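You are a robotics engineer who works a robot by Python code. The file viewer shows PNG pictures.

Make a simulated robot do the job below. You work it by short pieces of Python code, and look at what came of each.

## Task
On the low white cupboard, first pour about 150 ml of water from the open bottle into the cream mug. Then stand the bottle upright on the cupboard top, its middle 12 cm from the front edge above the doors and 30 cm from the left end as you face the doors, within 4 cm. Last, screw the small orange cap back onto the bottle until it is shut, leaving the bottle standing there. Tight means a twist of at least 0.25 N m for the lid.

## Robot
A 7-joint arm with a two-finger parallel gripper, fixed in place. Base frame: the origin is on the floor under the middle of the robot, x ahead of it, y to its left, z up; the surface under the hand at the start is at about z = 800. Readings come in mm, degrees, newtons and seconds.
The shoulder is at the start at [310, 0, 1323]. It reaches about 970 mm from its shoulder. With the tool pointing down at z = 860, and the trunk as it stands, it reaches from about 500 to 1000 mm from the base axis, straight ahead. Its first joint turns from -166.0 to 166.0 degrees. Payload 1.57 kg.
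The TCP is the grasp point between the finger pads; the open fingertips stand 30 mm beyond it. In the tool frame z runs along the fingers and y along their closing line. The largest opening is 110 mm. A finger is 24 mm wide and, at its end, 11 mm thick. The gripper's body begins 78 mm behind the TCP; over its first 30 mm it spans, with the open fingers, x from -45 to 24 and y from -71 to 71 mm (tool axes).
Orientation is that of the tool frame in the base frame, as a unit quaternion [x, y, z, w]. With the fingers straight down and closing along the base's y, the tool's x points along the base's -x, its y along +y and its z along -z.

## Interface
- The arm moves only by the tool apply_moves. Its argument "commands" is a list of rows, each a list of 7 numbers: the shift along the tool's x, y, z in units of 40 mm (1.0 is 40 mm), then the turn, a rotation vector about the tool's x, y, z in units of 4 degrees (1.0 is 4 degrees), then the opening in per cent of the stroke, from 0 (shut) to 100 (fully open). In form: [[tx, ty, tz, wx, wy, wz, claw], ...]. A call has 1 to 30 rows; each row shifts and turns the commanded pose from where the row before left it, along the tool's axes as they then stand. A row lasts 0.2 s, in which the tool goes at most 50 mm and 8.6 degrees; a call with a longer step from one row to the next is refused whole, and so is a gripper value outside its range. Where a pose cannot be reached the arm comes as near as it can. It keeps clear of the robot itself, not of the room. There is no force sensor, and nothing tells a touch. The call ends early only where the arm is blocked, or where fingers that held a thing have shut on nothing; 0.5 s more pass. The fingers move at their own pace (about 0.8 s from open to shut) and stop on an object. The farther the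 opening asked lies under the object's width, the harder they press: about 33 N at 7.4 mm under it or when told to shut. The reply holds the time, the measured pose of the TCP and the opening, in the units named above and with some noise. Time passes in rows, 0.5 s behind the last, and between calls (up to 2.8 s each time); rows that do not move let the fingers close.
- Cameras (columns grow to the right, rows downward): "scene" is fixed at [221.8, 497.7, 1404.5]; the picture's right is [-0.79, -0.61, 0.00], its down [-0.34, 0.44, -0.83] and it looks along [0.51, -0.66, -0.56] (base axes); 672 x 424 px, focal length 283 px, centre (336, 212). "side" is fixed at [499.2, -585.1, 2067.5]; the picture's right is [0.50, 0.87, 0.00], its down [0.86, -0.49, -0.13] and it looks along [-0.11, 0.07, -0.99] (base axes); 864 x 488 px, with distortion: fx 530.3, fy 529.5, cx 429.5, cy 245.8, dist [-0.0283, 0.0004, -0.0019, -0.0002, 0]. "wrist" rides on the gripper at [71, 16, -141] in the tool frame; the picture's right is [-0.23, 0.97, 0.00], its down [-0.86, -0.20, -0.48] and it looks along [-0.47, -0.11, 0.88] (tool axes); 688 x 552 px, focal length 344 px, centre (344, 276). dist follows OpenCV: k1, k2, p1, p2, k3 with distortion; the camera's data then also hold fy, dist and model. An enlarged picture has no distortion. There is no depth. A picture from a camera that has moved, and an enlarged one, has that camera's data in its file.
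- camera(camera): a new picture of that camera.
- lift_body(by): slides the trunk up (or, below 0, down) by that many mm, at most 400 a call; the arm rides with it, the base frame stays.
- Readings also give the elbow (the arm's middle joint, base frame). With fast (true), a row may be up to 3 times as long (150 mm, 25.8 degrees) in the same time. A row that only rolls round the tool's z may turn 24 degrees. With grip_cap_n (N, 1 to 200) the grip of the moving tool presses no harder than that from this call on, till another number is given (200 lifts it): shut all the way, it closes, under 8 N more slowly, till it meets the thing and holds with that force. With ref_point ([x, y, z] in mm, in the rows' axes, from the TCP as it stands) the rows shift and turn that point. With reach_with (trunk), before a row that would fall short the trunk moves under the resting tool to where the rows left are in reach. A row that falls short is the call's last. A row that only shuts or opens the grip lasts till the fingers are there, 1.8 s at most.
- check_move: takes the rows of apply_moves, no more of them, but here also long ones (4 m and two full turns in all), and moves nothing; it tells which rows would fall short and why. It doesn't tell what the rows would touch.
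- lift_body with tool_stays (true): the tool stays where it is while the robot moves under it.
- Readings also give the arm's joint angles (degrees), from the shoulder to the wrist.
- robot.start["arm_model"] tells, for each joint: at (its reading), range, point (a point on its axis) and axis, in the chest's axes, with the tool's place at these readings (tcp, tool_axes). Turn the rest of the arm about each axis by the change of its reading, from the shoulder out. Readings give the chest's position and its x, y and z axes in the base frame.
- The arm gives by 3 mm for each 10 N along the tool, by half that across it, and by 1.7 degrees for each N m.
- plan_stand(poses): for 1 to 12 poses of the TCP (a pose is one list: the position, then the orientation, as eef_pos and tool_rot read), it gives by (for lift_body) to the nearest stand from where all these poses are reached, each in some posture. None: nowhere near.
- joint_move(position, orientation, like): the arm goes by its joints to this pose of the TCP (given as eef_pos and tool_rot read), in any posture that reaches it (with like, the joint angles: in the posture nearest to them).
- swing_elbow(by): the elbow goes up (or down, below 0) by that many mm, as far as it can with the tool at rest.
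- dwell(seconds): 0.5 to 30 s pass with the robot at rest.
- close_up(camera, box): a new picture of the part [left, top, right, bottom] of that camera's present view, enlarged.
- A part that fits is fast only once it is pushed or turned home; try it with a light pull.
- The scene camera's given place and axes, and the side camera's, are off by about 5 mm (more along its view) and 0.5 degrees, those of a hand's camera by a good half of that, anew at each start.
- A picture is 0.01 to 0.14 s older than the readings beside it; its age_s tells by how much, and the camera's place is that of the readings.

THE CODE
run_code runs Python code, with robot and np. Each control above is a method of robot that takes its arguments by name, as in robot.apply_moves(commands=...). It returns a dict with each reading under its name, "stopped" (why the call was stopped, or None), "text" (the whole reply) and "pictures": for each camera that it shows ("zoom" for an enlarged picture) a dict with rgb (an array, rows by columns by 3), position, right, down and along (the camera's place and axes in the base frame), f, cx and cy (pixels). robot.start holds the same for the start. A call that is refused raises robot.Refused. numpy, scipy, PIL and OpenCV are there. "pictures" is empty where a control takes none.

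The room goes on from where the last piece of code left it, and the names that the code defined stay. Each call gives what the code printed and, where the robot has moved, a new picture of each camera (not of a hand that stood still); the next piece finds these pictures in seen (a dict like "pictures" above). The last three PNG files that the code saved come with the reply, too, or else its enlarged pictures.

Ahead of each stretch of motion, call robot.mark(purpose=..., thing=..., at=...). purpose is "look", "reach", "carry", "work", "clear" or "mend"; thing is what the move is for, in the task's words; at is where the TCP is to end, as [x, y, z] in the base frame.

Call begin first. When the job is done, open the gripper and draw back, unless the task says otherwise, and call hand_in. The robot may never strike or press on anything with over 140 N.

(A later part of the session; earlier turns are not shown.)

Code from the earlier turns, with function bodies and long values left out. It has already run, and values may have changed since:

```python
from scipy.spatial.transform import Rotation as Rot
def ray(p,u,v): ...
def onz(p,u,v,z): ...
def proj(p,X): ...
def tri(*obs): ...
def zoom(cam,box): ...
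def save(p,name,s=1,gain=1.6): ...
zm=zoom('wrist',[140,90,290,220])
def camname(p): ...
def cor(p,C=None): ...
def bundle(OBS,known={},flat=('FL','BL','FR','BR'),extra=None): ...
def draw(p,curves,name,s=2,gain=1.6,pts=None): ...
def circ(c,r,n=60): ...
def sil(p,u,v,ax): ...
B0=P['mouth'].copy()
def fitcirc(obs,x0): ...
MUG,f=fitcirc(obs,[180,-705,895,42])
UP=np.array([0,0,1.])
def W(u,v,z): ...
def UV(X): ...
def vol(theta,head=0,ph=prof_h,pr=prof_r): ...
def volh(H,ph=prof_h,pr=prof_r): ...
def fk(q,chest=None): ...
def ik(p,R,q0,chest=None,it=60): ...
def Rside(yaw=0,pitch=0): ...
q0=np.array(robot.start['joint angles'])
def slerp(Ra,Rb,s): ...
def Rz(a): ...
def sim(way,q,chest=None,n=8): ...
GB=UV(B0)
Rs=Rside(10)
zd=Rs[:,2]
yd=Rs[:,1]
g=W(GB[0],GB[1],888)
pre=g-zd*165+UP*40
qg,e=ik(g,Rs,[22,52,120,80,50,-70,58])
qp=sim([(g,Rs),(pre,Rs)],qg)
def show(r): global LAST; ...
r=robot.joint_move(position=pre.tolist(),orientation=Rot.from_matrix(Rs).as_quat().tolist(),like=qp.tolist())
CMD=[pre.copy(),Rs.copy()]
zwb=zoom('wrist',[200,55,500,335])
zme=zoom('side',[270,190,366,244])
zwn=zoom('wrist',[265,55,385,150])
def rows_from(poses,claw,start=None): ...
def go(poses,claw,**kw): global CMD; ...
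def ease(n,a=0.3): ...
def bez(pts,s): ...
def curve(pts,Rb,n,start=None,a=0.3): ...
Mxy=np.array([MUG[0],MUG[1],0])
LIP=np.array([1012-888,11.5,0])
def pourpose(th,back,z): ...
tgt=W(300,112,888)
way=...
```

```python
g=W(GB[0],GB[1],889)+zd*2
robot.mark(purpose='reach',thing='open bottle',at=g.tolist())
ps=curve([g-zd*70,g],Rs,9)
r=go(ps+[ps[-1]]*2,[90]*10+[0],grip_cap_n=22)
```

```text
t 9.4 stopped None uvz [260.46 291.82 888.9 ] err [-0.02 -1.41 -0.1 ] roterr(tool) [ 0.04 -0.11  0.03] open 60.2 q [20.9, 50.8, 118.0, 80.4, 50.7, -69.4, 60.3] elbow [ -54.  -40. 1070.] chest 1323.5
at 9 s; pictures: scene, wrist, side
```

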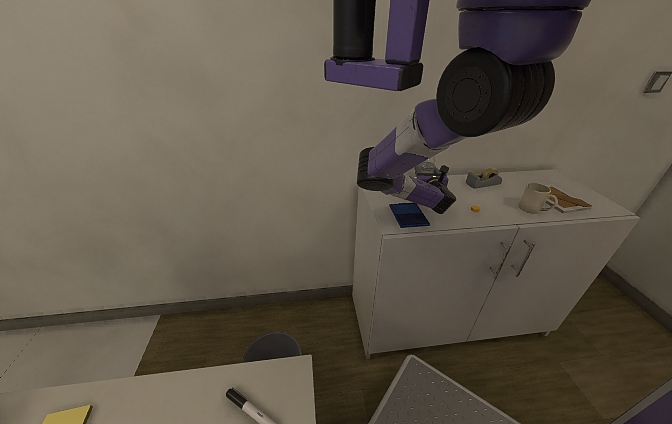

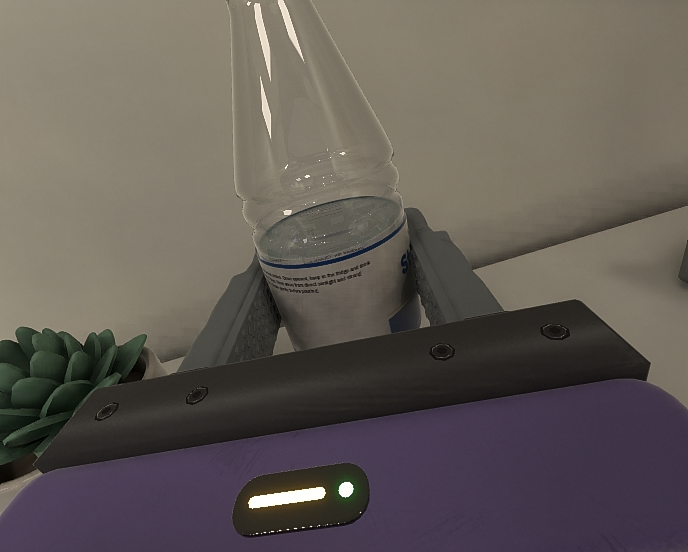

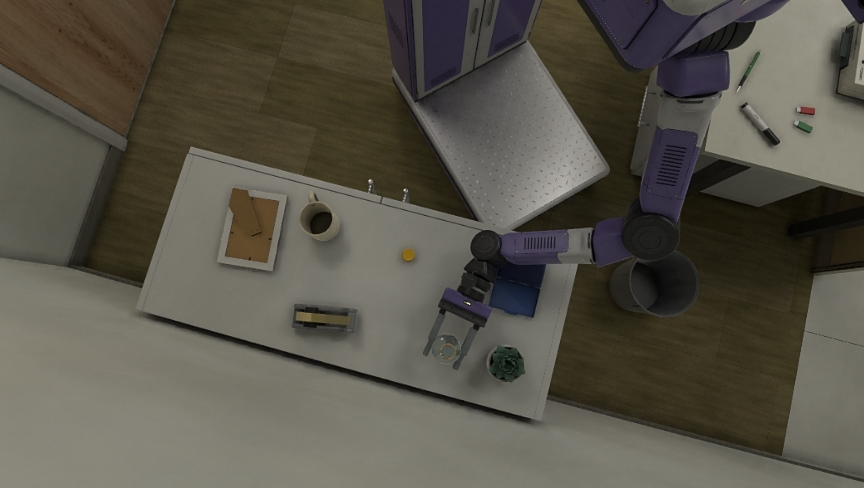

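```python
RG=r; WG=seen['wrist']
zg3=zoom('side',[380,300,520,385]);
Tm=np.array(r['eef_pos']);Rm=Rot.from_quat(r['tool_rot']).as_matrix()
draw(zg3,[circ([*B0[:2],1012],12.4),[Tm+Rm@[12,y,30] for y in (-41,-30,30,41)]],'a.png',1.5)
draw(seen['wrist'],[circ([*B0[:2],z],r_) for z,r_ in [(913,31.2),(910.5,32),(932,29.3)]],'b.png')
bo=[(zme,u/1.5,v/1.5) for u,v in [(578,596),(552,553),(539,480),(549,415),(590,350),(660,303),(735,290),(790,298),(828,316)]]+[(zm,u,v) for u,v in [(279,221),(264,260),(263,290),(275,335),(305,373),(345,398),(400,409)]]
print(fitcirc(bo,[182,-700,805,35]))
ro=[(zme,u/1.5,v/1.5) for u,v in [(409,385),(839,385),(620,601),(640,168),(780,537),(470,539)]]+[(zm,u,v) for u,v in [(131,320),(410,385),(245,215),(305,494)]]
print(fitcirc(ro,[182,-700,893,36]))
draw(zme,[circ([*MUG[:2],z],r_) for z,r_ in [(893,36.5),(805,36),(842,36)]],'c.png',1.5)
```

```text
(array([ 182.53, -701.1 ,  806.67,   33.98]), array([ 0.1,  0.1, -0.2,  0.1,  0.1,  0. , -0.1,  0.1, -0.1,  0. , -0.2, -0.1,  0.4,  0. , -0.4,  0.2]))
(array([ 182.48, -700.55,  893.57,   36.17]), array([ 0.1, -0.4,  0.3,  1. ,  0.7,  0. , -0.4, -0.5, -0.5, -0.3]))
at 9 s; pictures: a.png, b.png, c.png
```

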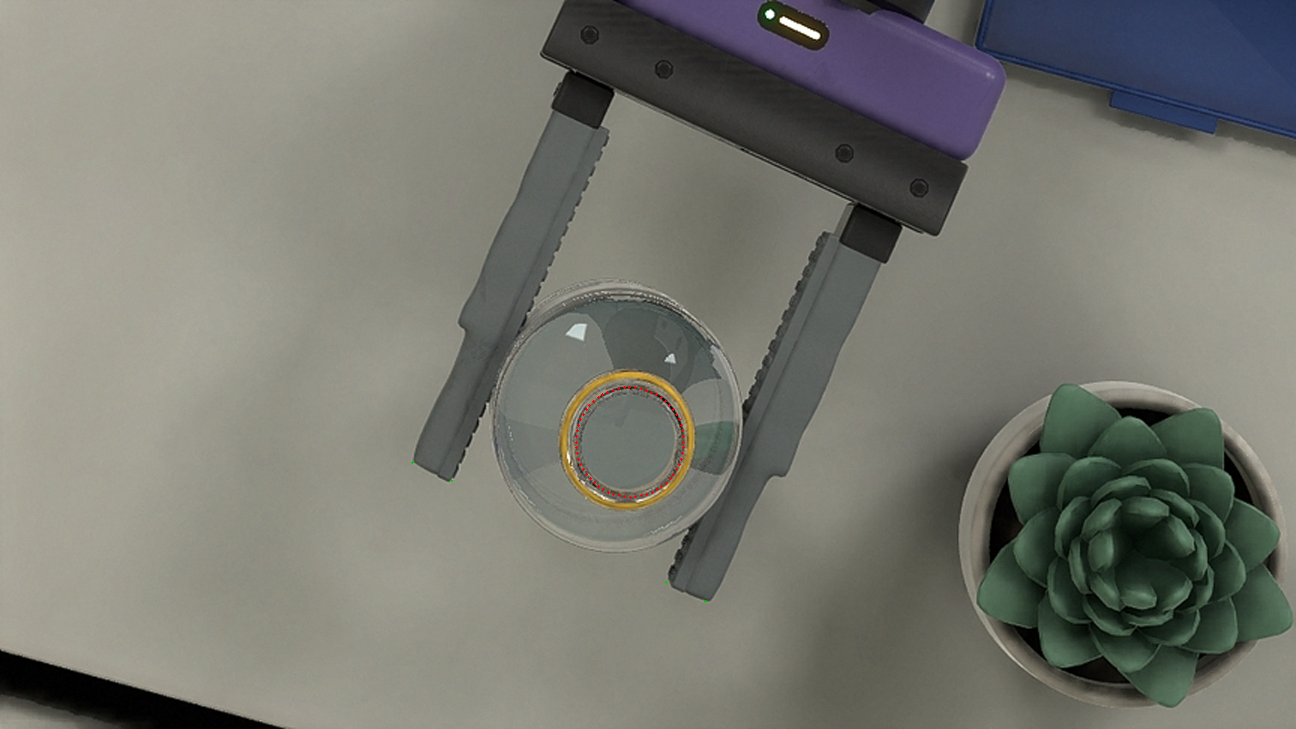

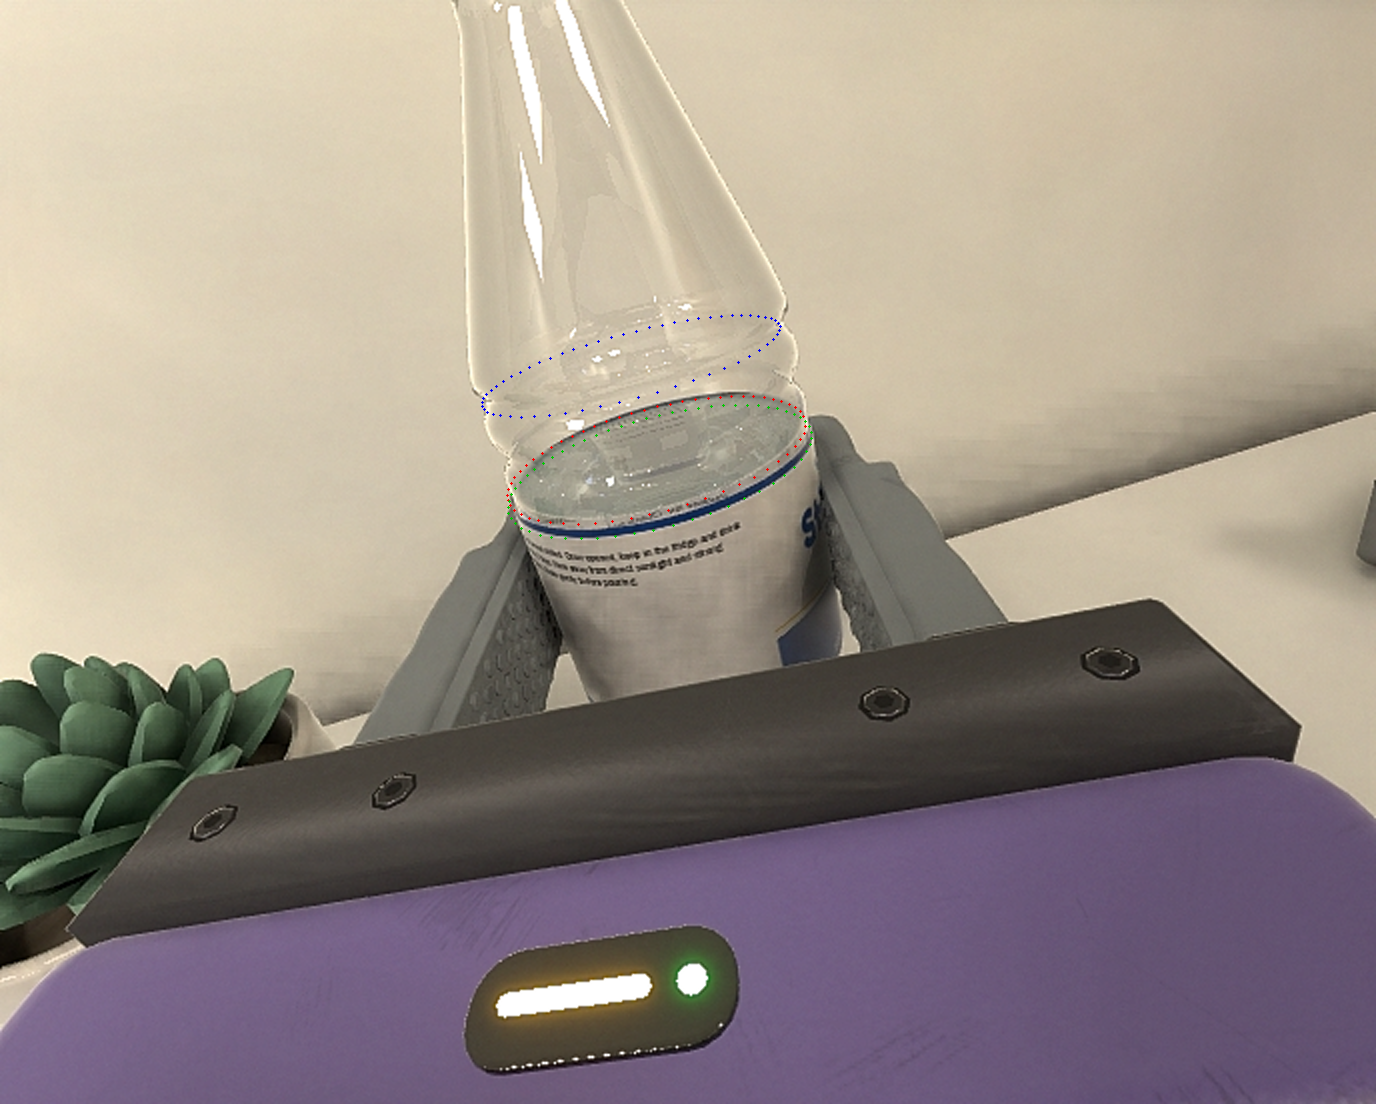

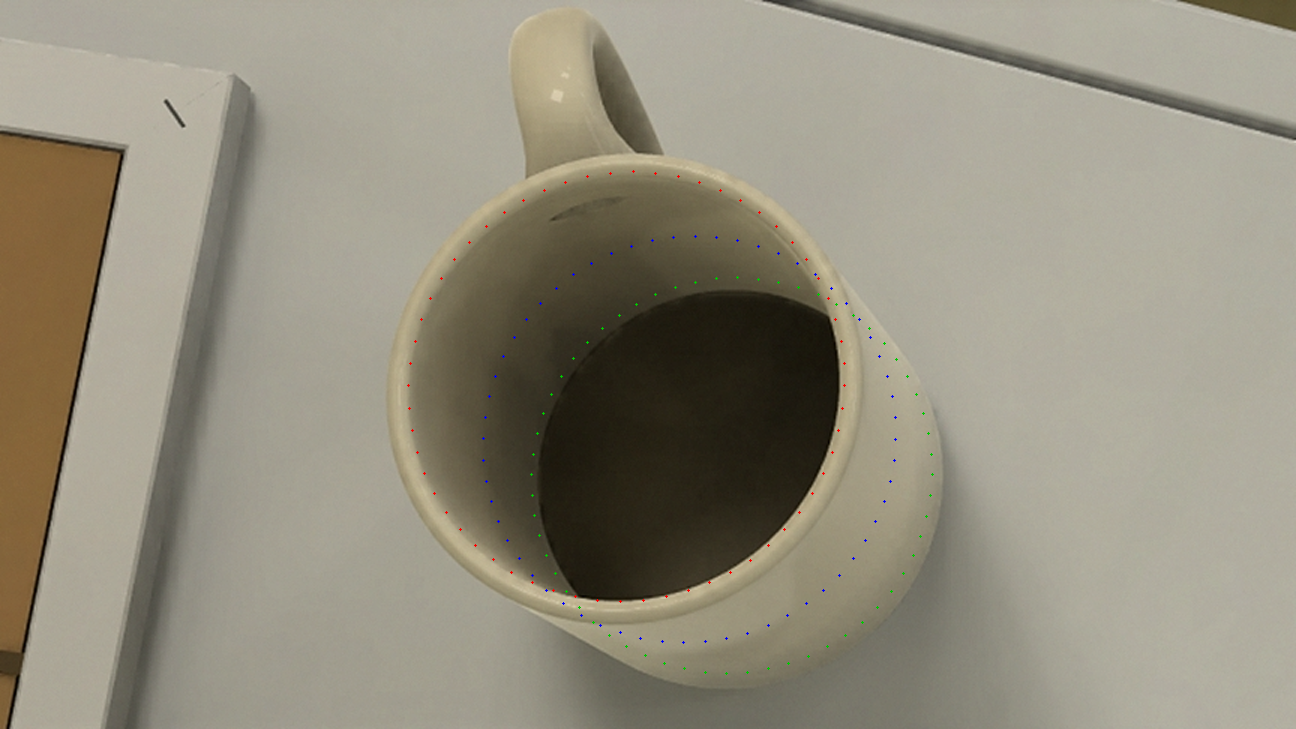

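```python
LIP=np.array([123.3,11.5,-2.5])
pe,Re=pourpose(70,17,930)
robot.mark(purpose='carry',thing='open bottle to the cream mug',at=pe.tolist())
n=24
ps=curve([g+UP*75,W(380,125,950),pe],Rs,n)
es=ease(n)
ths=70*np.clip((es-0.18)/0.82,0,1)**1.3
ps=[(p,Rs@Rz(t)) for (p,_),t in zip(ps,ths)]
for (p,R),t in zip(ps,ths): print(UV(p).round(0),round(t),'low',round((p+R@[-90,32,0])[2]),'lip',UV(p+R@LIP).round(0))
r=go(ps,0)
za=zoom('side',[270,170,430,290]);save(za,'a.png',1.5)
zb2=zoom('scene',[460,150,580,230]);save(zb2,'b.png',2)
```

```text
[259. 291. 890.] 0 low 800 lip [ 270.  286. 1014.]
[260. 291. 894.] 0 low 804 lip [ 271.  286. 1018.]
[261. 289. 901.] 0 low 811 lip [ 271.  285. 1024.]
[263. 286. 909.] 0 low 819 lip [ 274.  282. 1032.]
[268. 280. 918.] 0 low 828 lip [ 279.  275. 1041.]
[275. 270. 926.] 0 low 836 lip [ 286.  266. 1049.]
[285. 258. 933.] 1 low 842 lip [ 298.  253. 1056.]
[297. 244. 937.] 4 low 845 lip [ 316.  238. 1060.]
[310. 230. 940.] 7 low 847 lip [ 336.  223. 1061.]
[323. 216. 941.] 11 low 847 lip [ 357.  207. 1060.]
[336. 202. 941.] 16 low 846 lip [ 380.  192. 1057.]
[350. 189. 940.] 21 low 845 lip [ 403.  177. 1052.]
[364. 176. 938.] 26 low 843 lip [ 427.  163. 1044.]
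[379. 164. 936.] 31 low 842 lip [ 451.  149. 1035.]
[394. 153. 932.] 37 low 841 lip [ 475.  136. 1024.]
[409. 142. 928.] 42 low 840 lip [ 499.  124. 1011.]
[425. 133. 923.] 48 low 839 lip [523. 113. 996.]
[439. 125. 917.] 54 low 839 lip [544. 104. 981.]
[452. 120. 912.] 59 low 838 lip [561.  98. 966.]
[462. 116. 908.] 63 low 838 lip [575.  94. 954.]
[470. 114. 904.] 66 low 838 lip [585.  91. 944.]
[476. 113. 901.] 68 low 838 lip [593.  90. 936.]
[480. 112. 899.] 70 low 838 lip [597.  89. 932.]
[481. 112. 899.] 70 low 838 lip [599.  89. 930.]
t 15.2 stopped None uvz [480.89 112.37 898.4 ] err [ 0.15 -0.03 -0.24] roterr(tool) [-0.35  0.04  0.03] open 60.6 q [62.9, 50.6, 111.7, 74.9, 32.5, -98.5, 133.5] elbow [ 151.  -58. 1072.] chest 1322.4
at 15 s; pictures: scene, wrist, side, a.png, b.png
```

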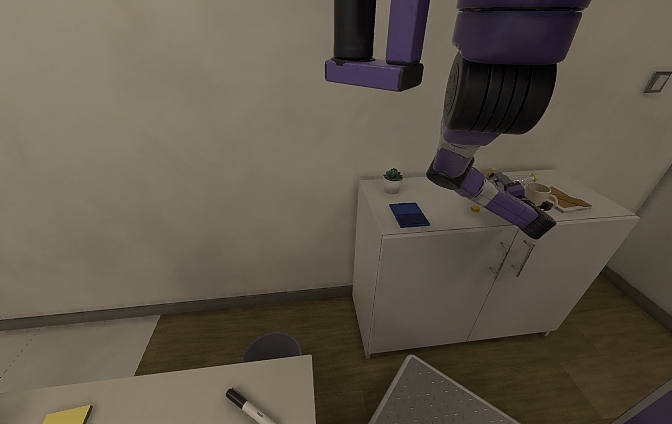

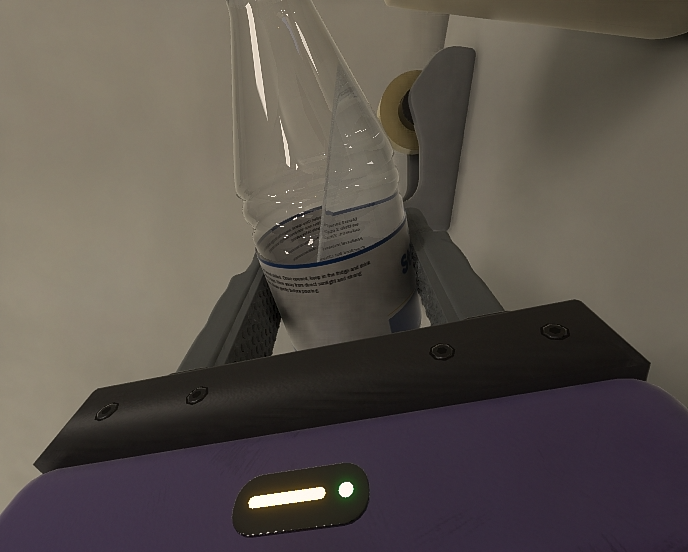

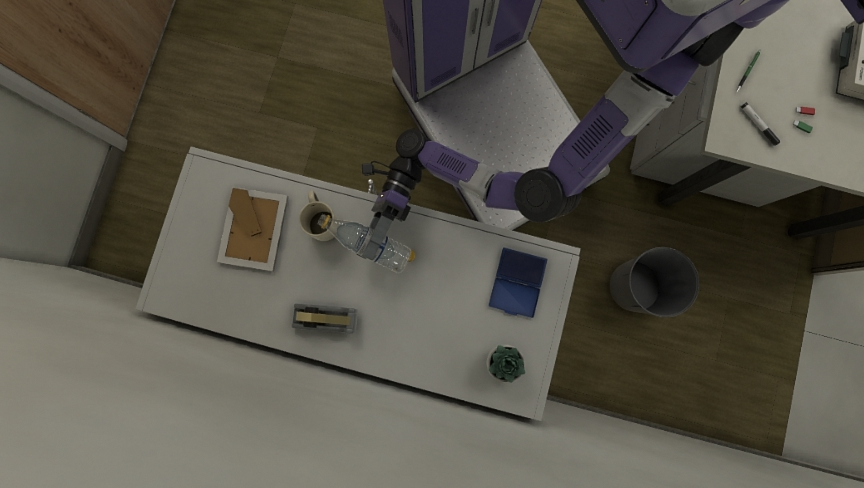

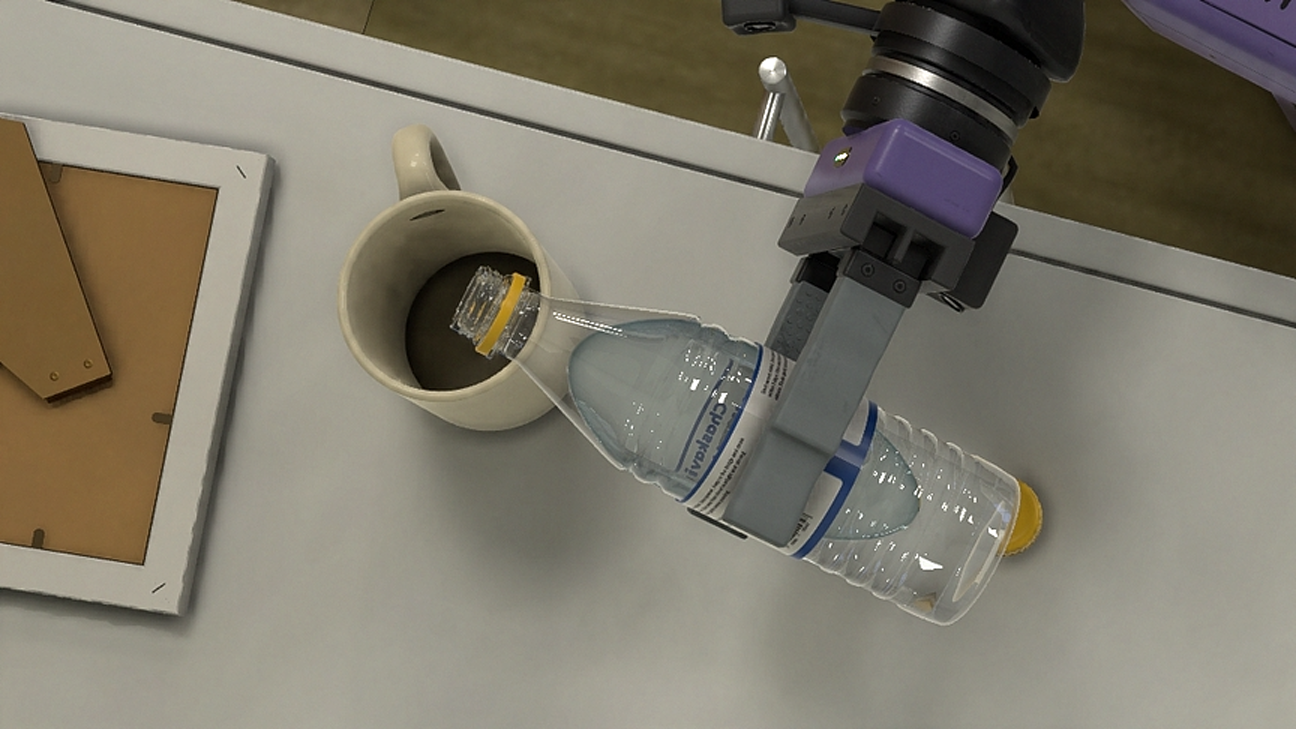

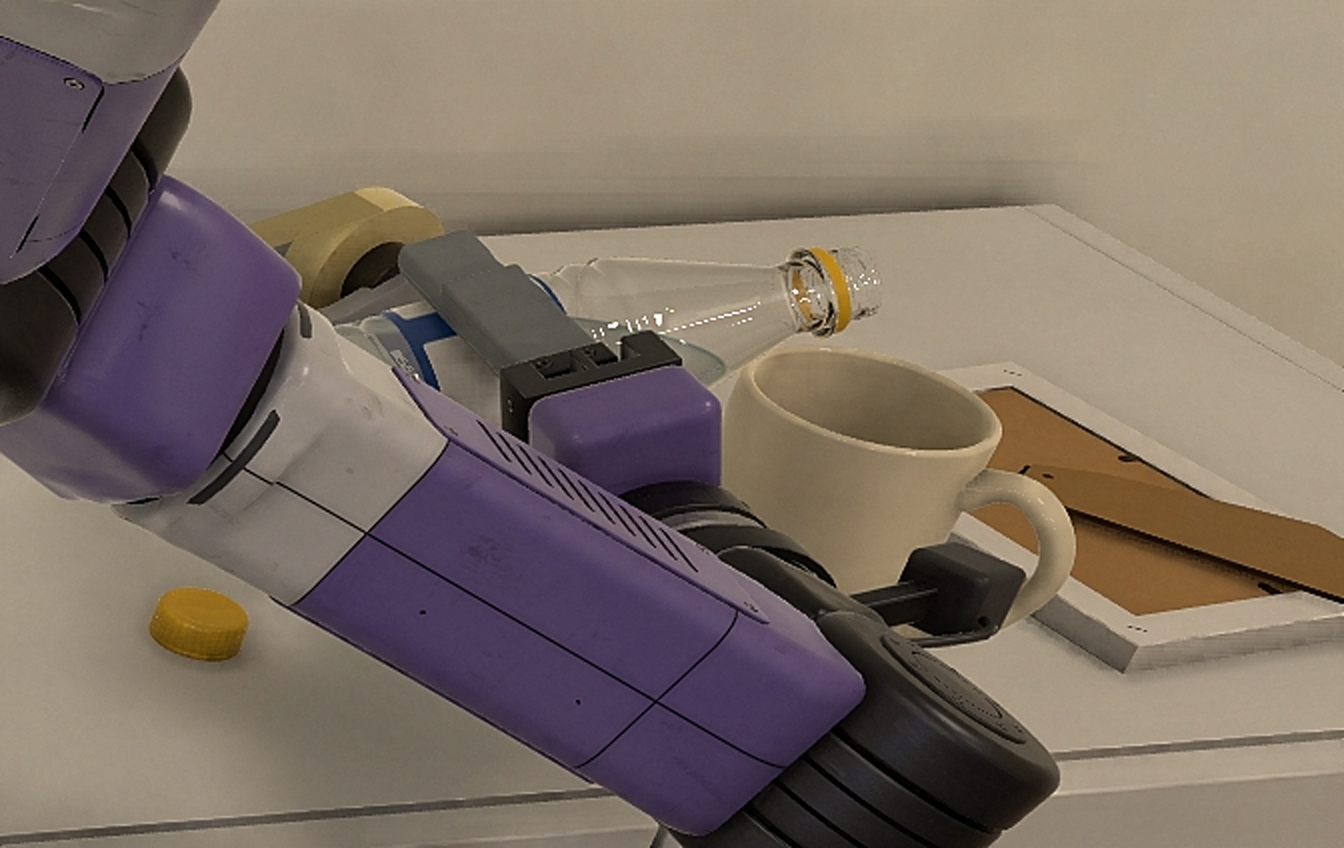

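```python
def pp(th): return pourpose(th,np.interp(th,[70,80],[17,13]),np.interp(th,[70,80,86],[930,916,914]))
robot.mark(purpose='work',thing='pour water into the cream mug',at=pp(85)[0].tolist())
ths=[71,72.5,74,75.5,77,78.2,79.2,80,80.6,81.1,81.6,82,82.4,82.8,83.2,83.6,84,84.4,84.7,85]
r=go([pp(t) for t in ths],0)
def look():
    global za,zb2,zw3
    za=zoom('side',[270,190,366,244]);draw(za,[circ([182.5,-700.8,z],35.6,40) for z in (824,844)],'a.png',1.5,2)
    zb2=zoom('side',[285,195,435,285]);save(zb2,'b.png',1.5)
    rr=robot.close_up(camera='scene',box=[485,160,575,220]);zw3=rr['pictures']['zoom'];save(zw3,'c.png',1.5);print(rr.get('time_s'),rr['text'])
look()
```

```text
t 19.3 stopped None uvz [481.81 111.59 913.8 ] err [-1.08 -0.15 -1.24] roterr(tool) [-0.16  0.12 -0.31] open 60.6 q [63.5, 54.6, 115.0, 78.1, 27.8, -101.4, 146.9] elbow [ 155.  -45. 1089.] chest 1322.5
None 7.07 times; it has an f, cx and cy of its own
at 21 s; pictures: scene, wrist, side, a.png, b.png, c.png
```

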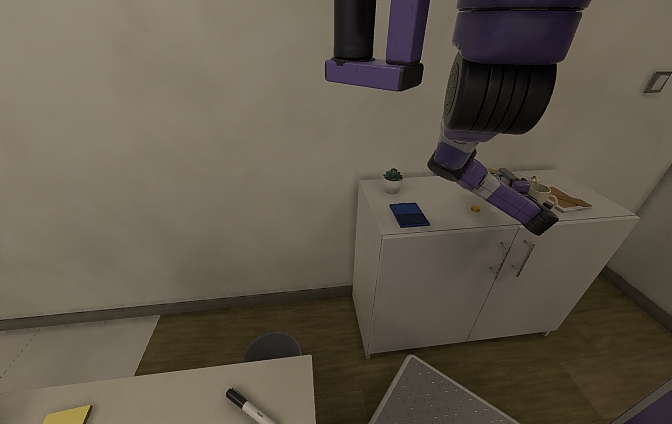

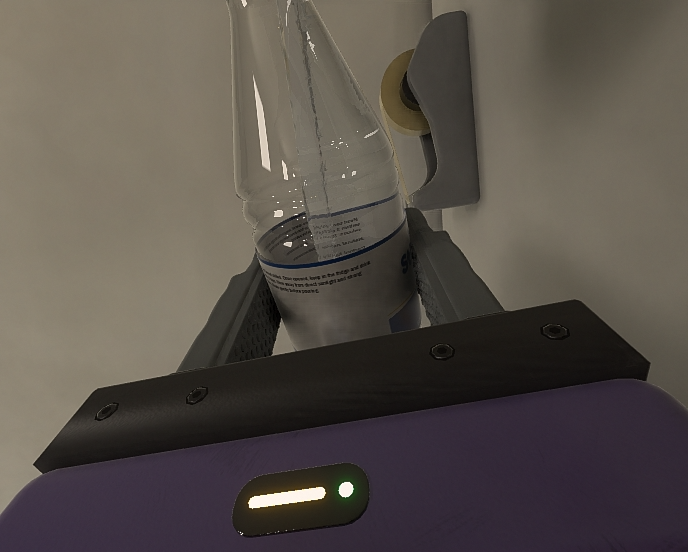

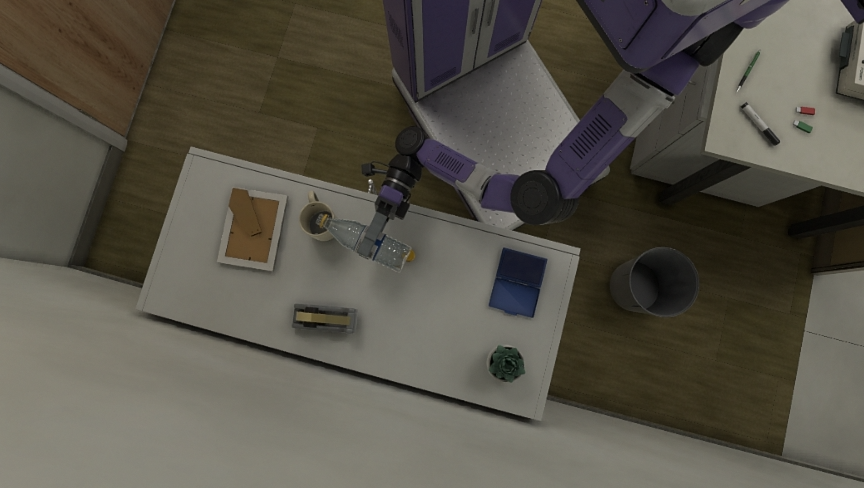

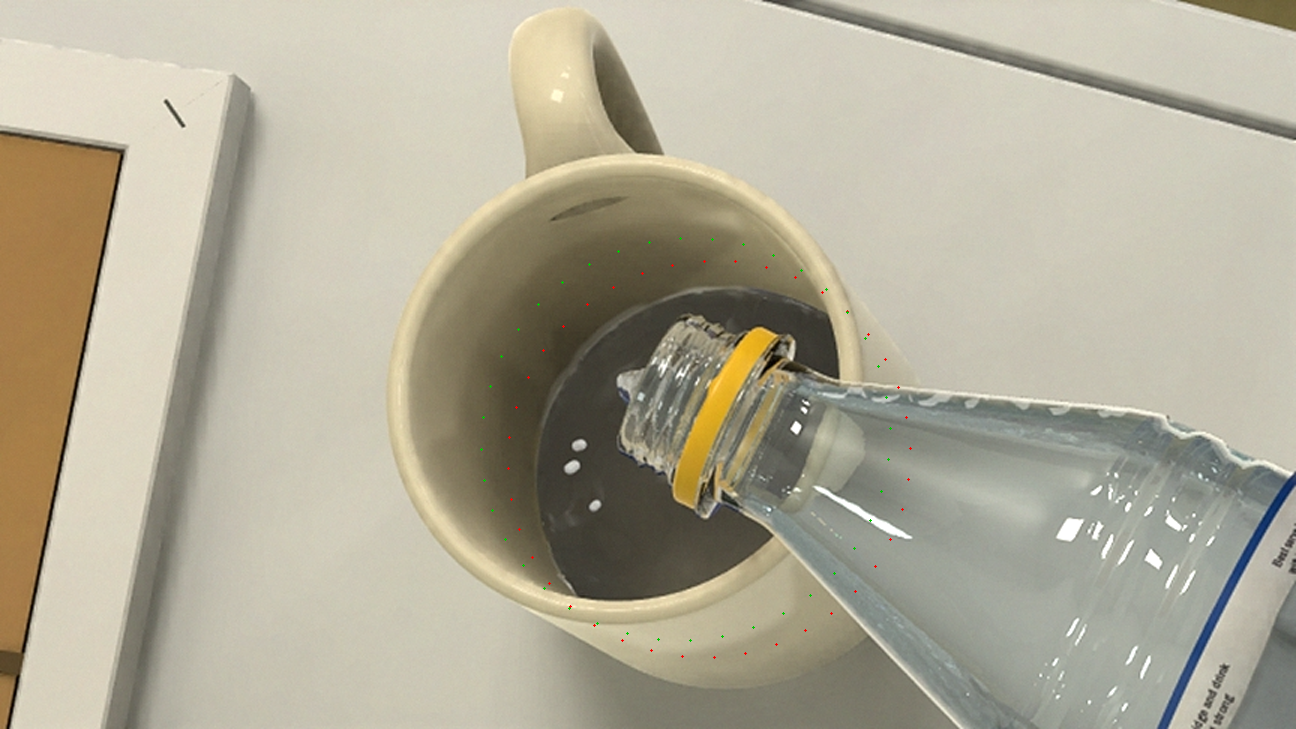

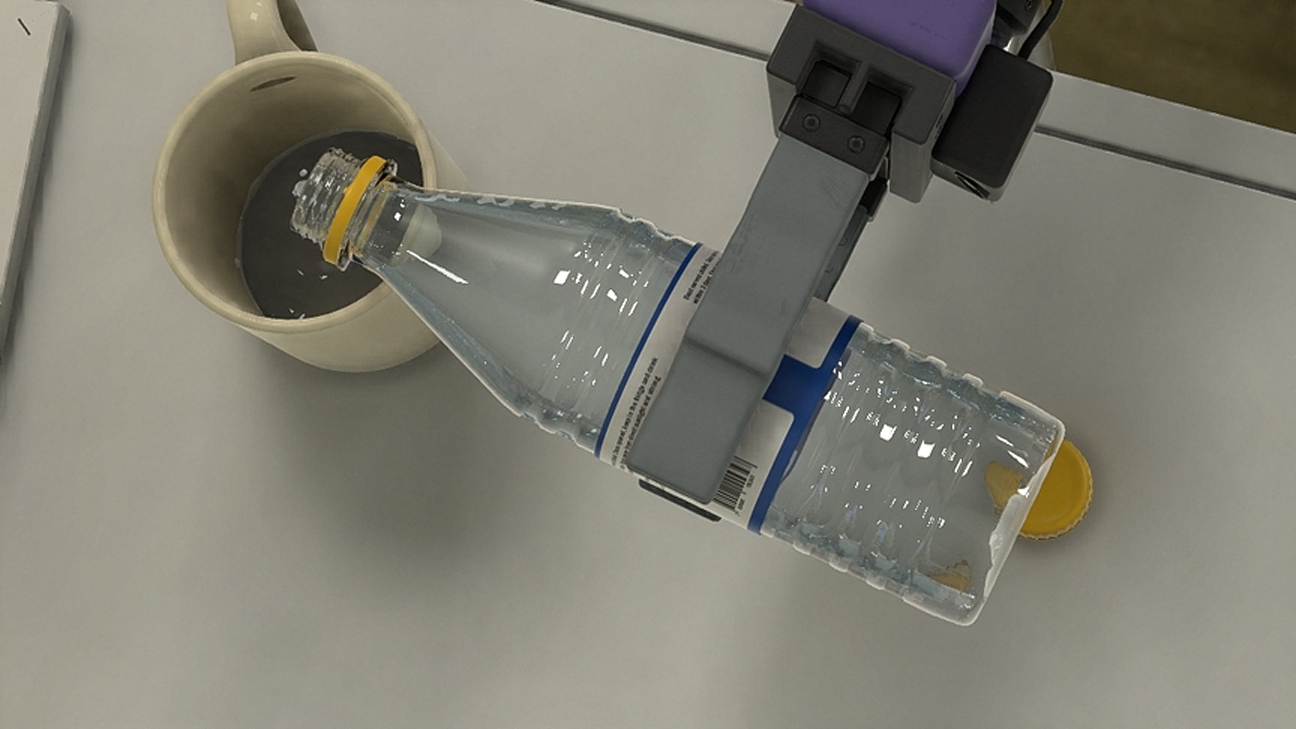

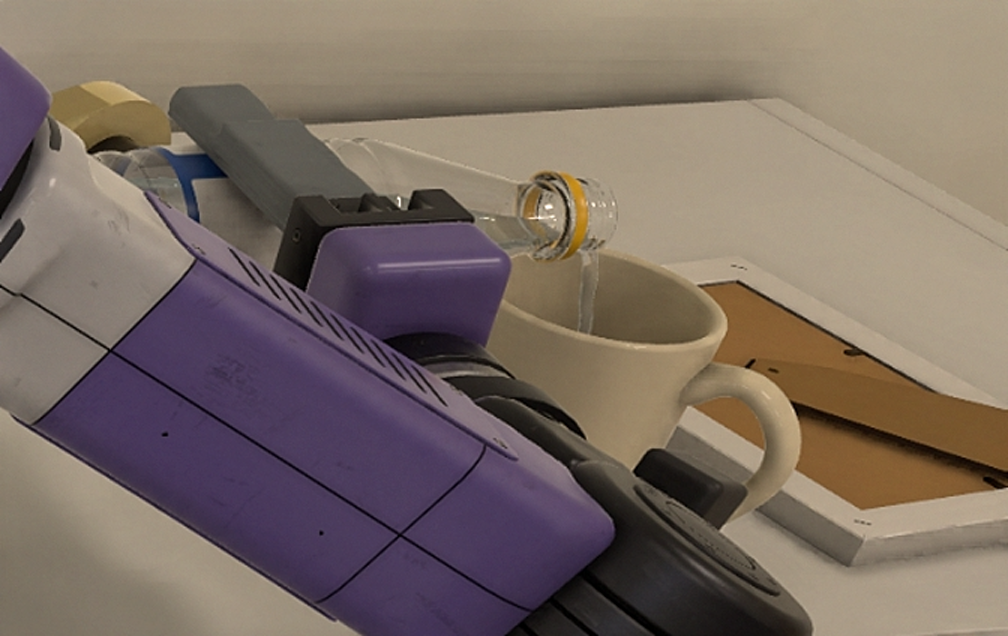

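```python
from scipy.ndimage import map_coordinates,gaussian_filter,gaussian_filter1d
MC=np.array([182.45,-700.9])
def rin(z): return np.interp(z,[805,808,815,893],[33.5,34.3,35.3,36.2])
def mlevel(p):
    im=p['rgb'].astype(float);ch=gaussian_filter((im[...,0]-im[...,2])/(im.sum(2)+1),1.0)
    a0=np.arctan2(MC[1]-p['position'][1],MC[0]-p['position'][0]);an=a0+np.radians(np.linspace(-50,50,41))
    zs=np.arange(798,875,0.25);pc=cor(p)
    X=np.array([[MC[0]+rin(z)*np.cos(a),MC[1]+rin(z)*np.sin(a),z] for z in zs for a in an])
    uv=proj(pc,X)-0.5
    s=map_coordinates(ch,[uv[:,1],uv[:,0]],order=1).reshape(len(zs),-1).mean(1)
    d=gaussian_filter1d(s,3,order=1);z=zs[np.argmax(d)]
    h=np.linspace(805.5,z,50)
    return z,round(np.trapezoid(np.pi*rin(h)**2,h)/1000),round(d.max()*1000,1)
print('before',mlevel(za))
robot.mark(purpose='work',thing='pour water into the cream mug',at=pp(87.5)[0].tolist())
r=go([pp(t) for t in np.linspace(85,87.5,9)[1:]],0)
look();print(mlevel(za))
```

```text
before (np.float64(808.25), 10, np.float64(4.0))
t 23.2 stopped None uvz [482.8  112.15 920.3 ] err [-1.26 -1.16  0.19] roterr(tool) [-0.25  0.12  0.11] open 60.6 q [63.5, 55.6, 115.3, 79.1, 26.8, -102.1, 150.0] elbow [ 161.  -37. 1095.] chest 1322.5
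None 7.07 times; it has an f, cx and cy of its own
(np.float64(820.5), 57, np.float64(4.9))
at 25 s; pictures: scene, wrist, side, a.png, b.png, c.png
```

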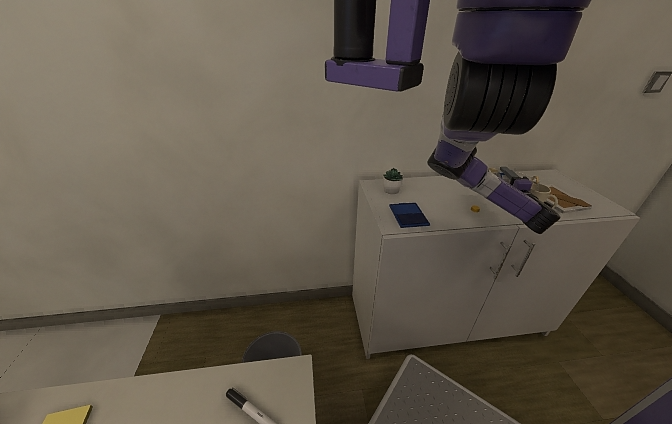

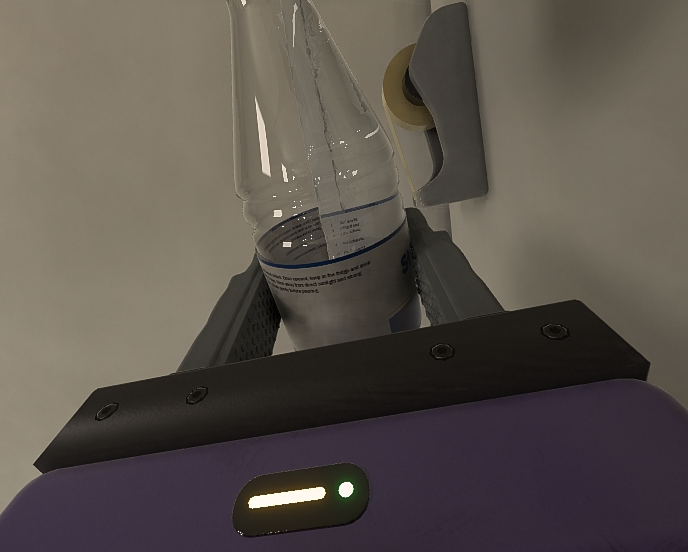

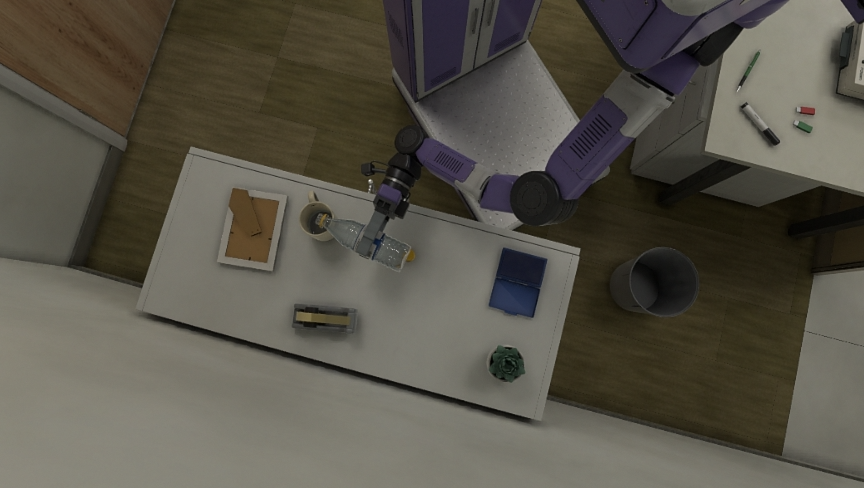

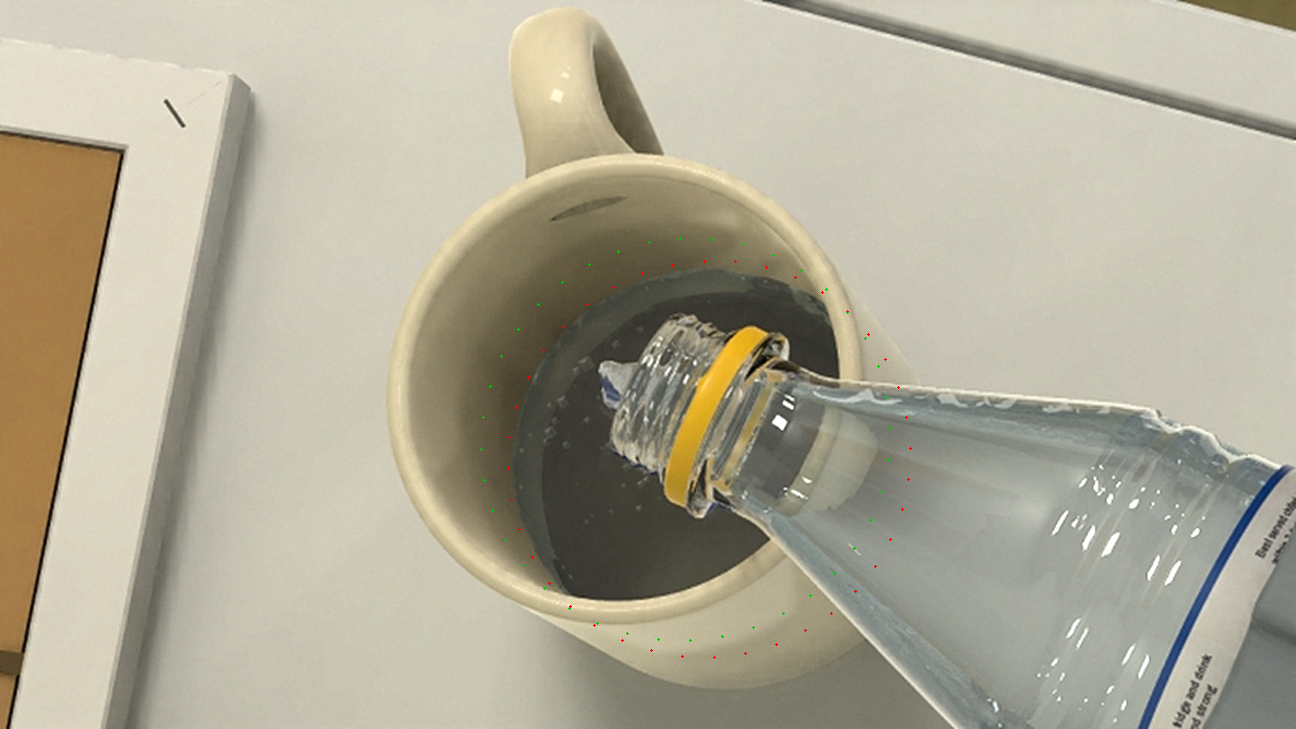

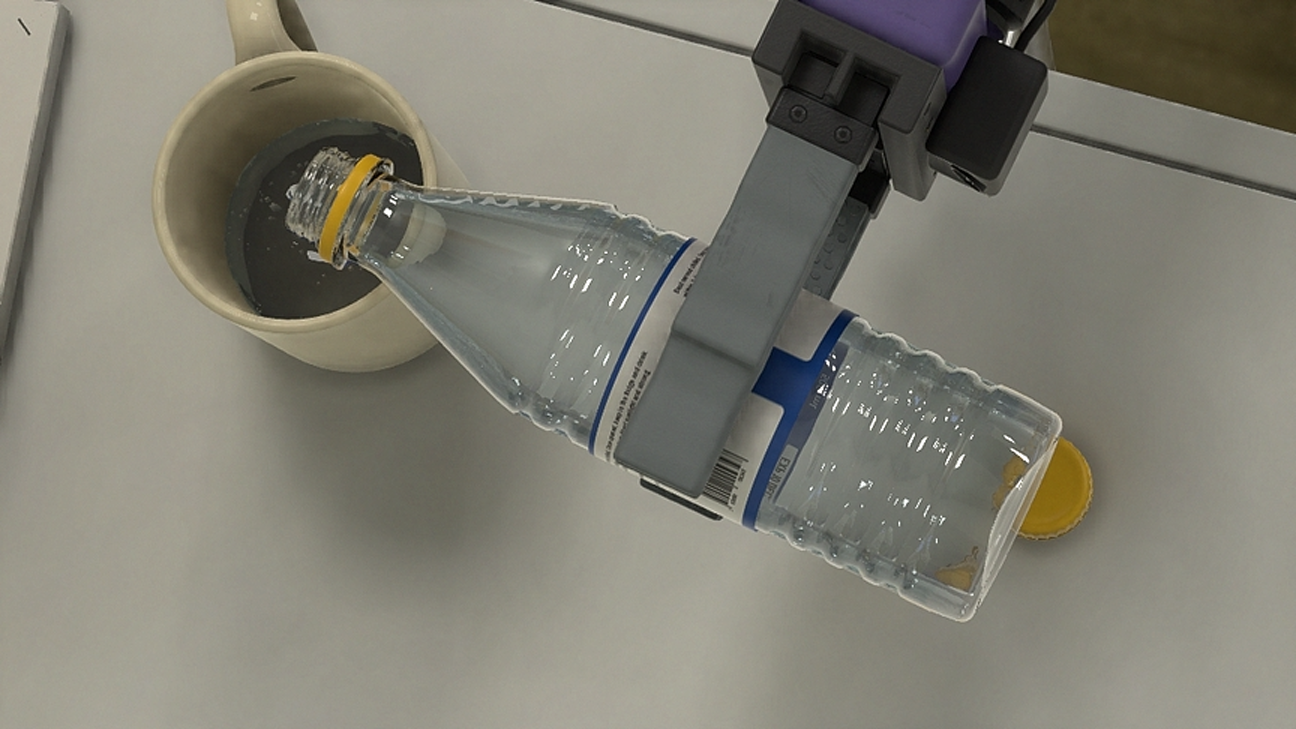

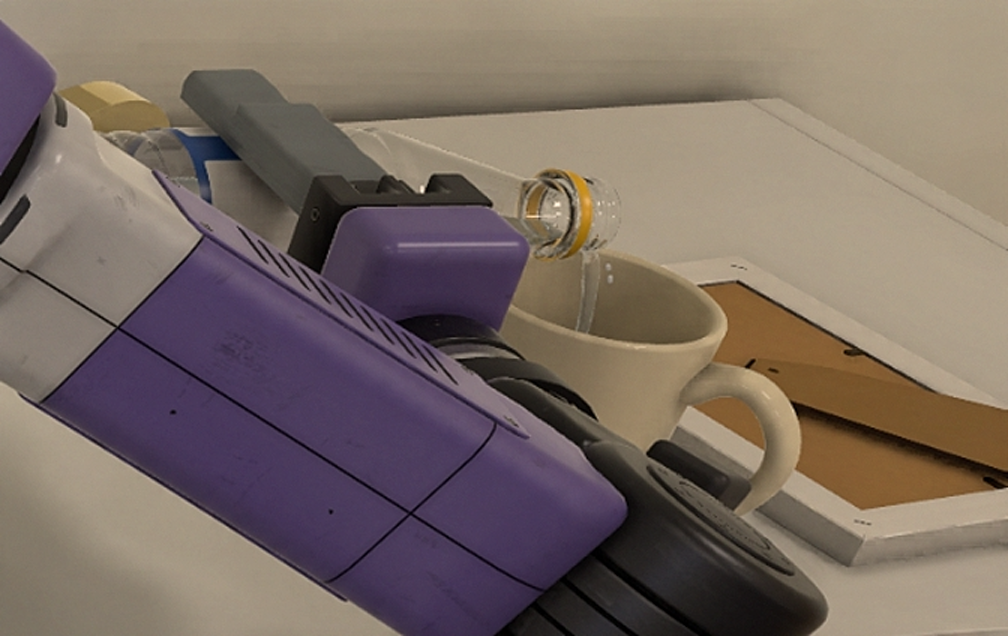

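```python
robot.mark(purpose='work',thing='pour water into the cream mug',at=pp(89)[0].tolist())
r=go([pp(t) for t in np.linspace(87.5,89,7)[1:]],0)
prev=None
for k in range(40):
    za=zoom('side',[270,190,366,244]);m=mlevel(za);print(k,m)
    if m[1]>=144: break
robot.mark(purpose='work',thing='stop the pour into the cream mug',at=pp(70)[0].tolist())
r=go([pp(t) for t in [87.5,85,82,79,76,73,71,70]],0)
look();print(mlevel(za))
```

```text
t 26.2 stopped None uvz [482.09 113.14 923.5 ] err [ 0.1  -1.25  0.15] roterr(tool) [ 0.17 -0.1  -0.07] open 60.8 q [63.5, 56.0, 115.6, 79.4, 26.6, -102.6, 151.3] elbow [ 157.  -38. 1098.] chest 1322.5
0 (np.float64(831.25), 100, np.float64(4.9))
1 (np.float64(831.75), 102, np.float64(5.2))
2 (np.float64(833.5), 109, np.float64(4.8))
3 (np.float64(833.5), 109, np.float64(4.9))
4 (np.float64(834.5), 113, np.float64(4.8))
5 (np.float64(835.25), 115, np.float64(4.9))
6 (np.float64(835.75), 117, np.float64(4.9))
7 (np.float64(835.75), 117, np.float64(5.4))
8 (np.float64(836.5), 120, np.float64(5.1))
9 (np.float64(837.0), 122, np.float64(5.0))
10 (np.float64(837.5), 124, np.float64(4.8))
11 (np.float64(837.5), 124, np.float64(5.0))
12 (np.float64(838.25), 127, np.float64(5.2))
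13 (np.float64(838.75), 129, np.float64(5.4))
14 (np.float64(838.75), 129, np.float64(5.3))
15 (np.float64(839.25), 131, np.float64(5.3))
16 (np.float64(839.75), 133, np.float64(4.7))
17 (np.float64(840.25), 135, np.float64(4.6))
18 (np.float64(840.25), 135, np.float64(5.0))
19 (np.float64(840.75), 137, np.float64(5.1))
20 (np.float64(840.0), 134, np.float64(4.9))
21 (np.float64(840.75), 137, np.float64(4.9))
22 (np.float64(841.75), 141, np.float64(5.0))
23 (np.float64(841.5), 140, np.float64(4.9))
24 (np.float64(842.25), 143, np.float64(4.3))
25 (np.float64(842.0), 142, np.float64(5.4))
26 (np.float64(841.5), 140, np.float64(4.6))
27 (np.float64(842.0), 142, np.float64(5.3))
28 (np.float64(843.0), 146, np.float64(4.8))
t 33.9 stopped None uvz [482.51 111.87 897.9 ] err [-1.35 -0.83 -0.74] roterr(tool) [ 0.15 -0.13  0.14] open 60.8 q [63.8, 50.8, 111.9, 74.1, 32.0, -98.9, 133.0] elbow [ 152.  -57. 1069.] chest 1322.5
None 7.07 times; it has an f, cx and cy of its own
(np.float64(842.25), 143, np.float64(4.5))
at 34 s; pictures: scene, wrist, side, a.png, b.png, c.png
```

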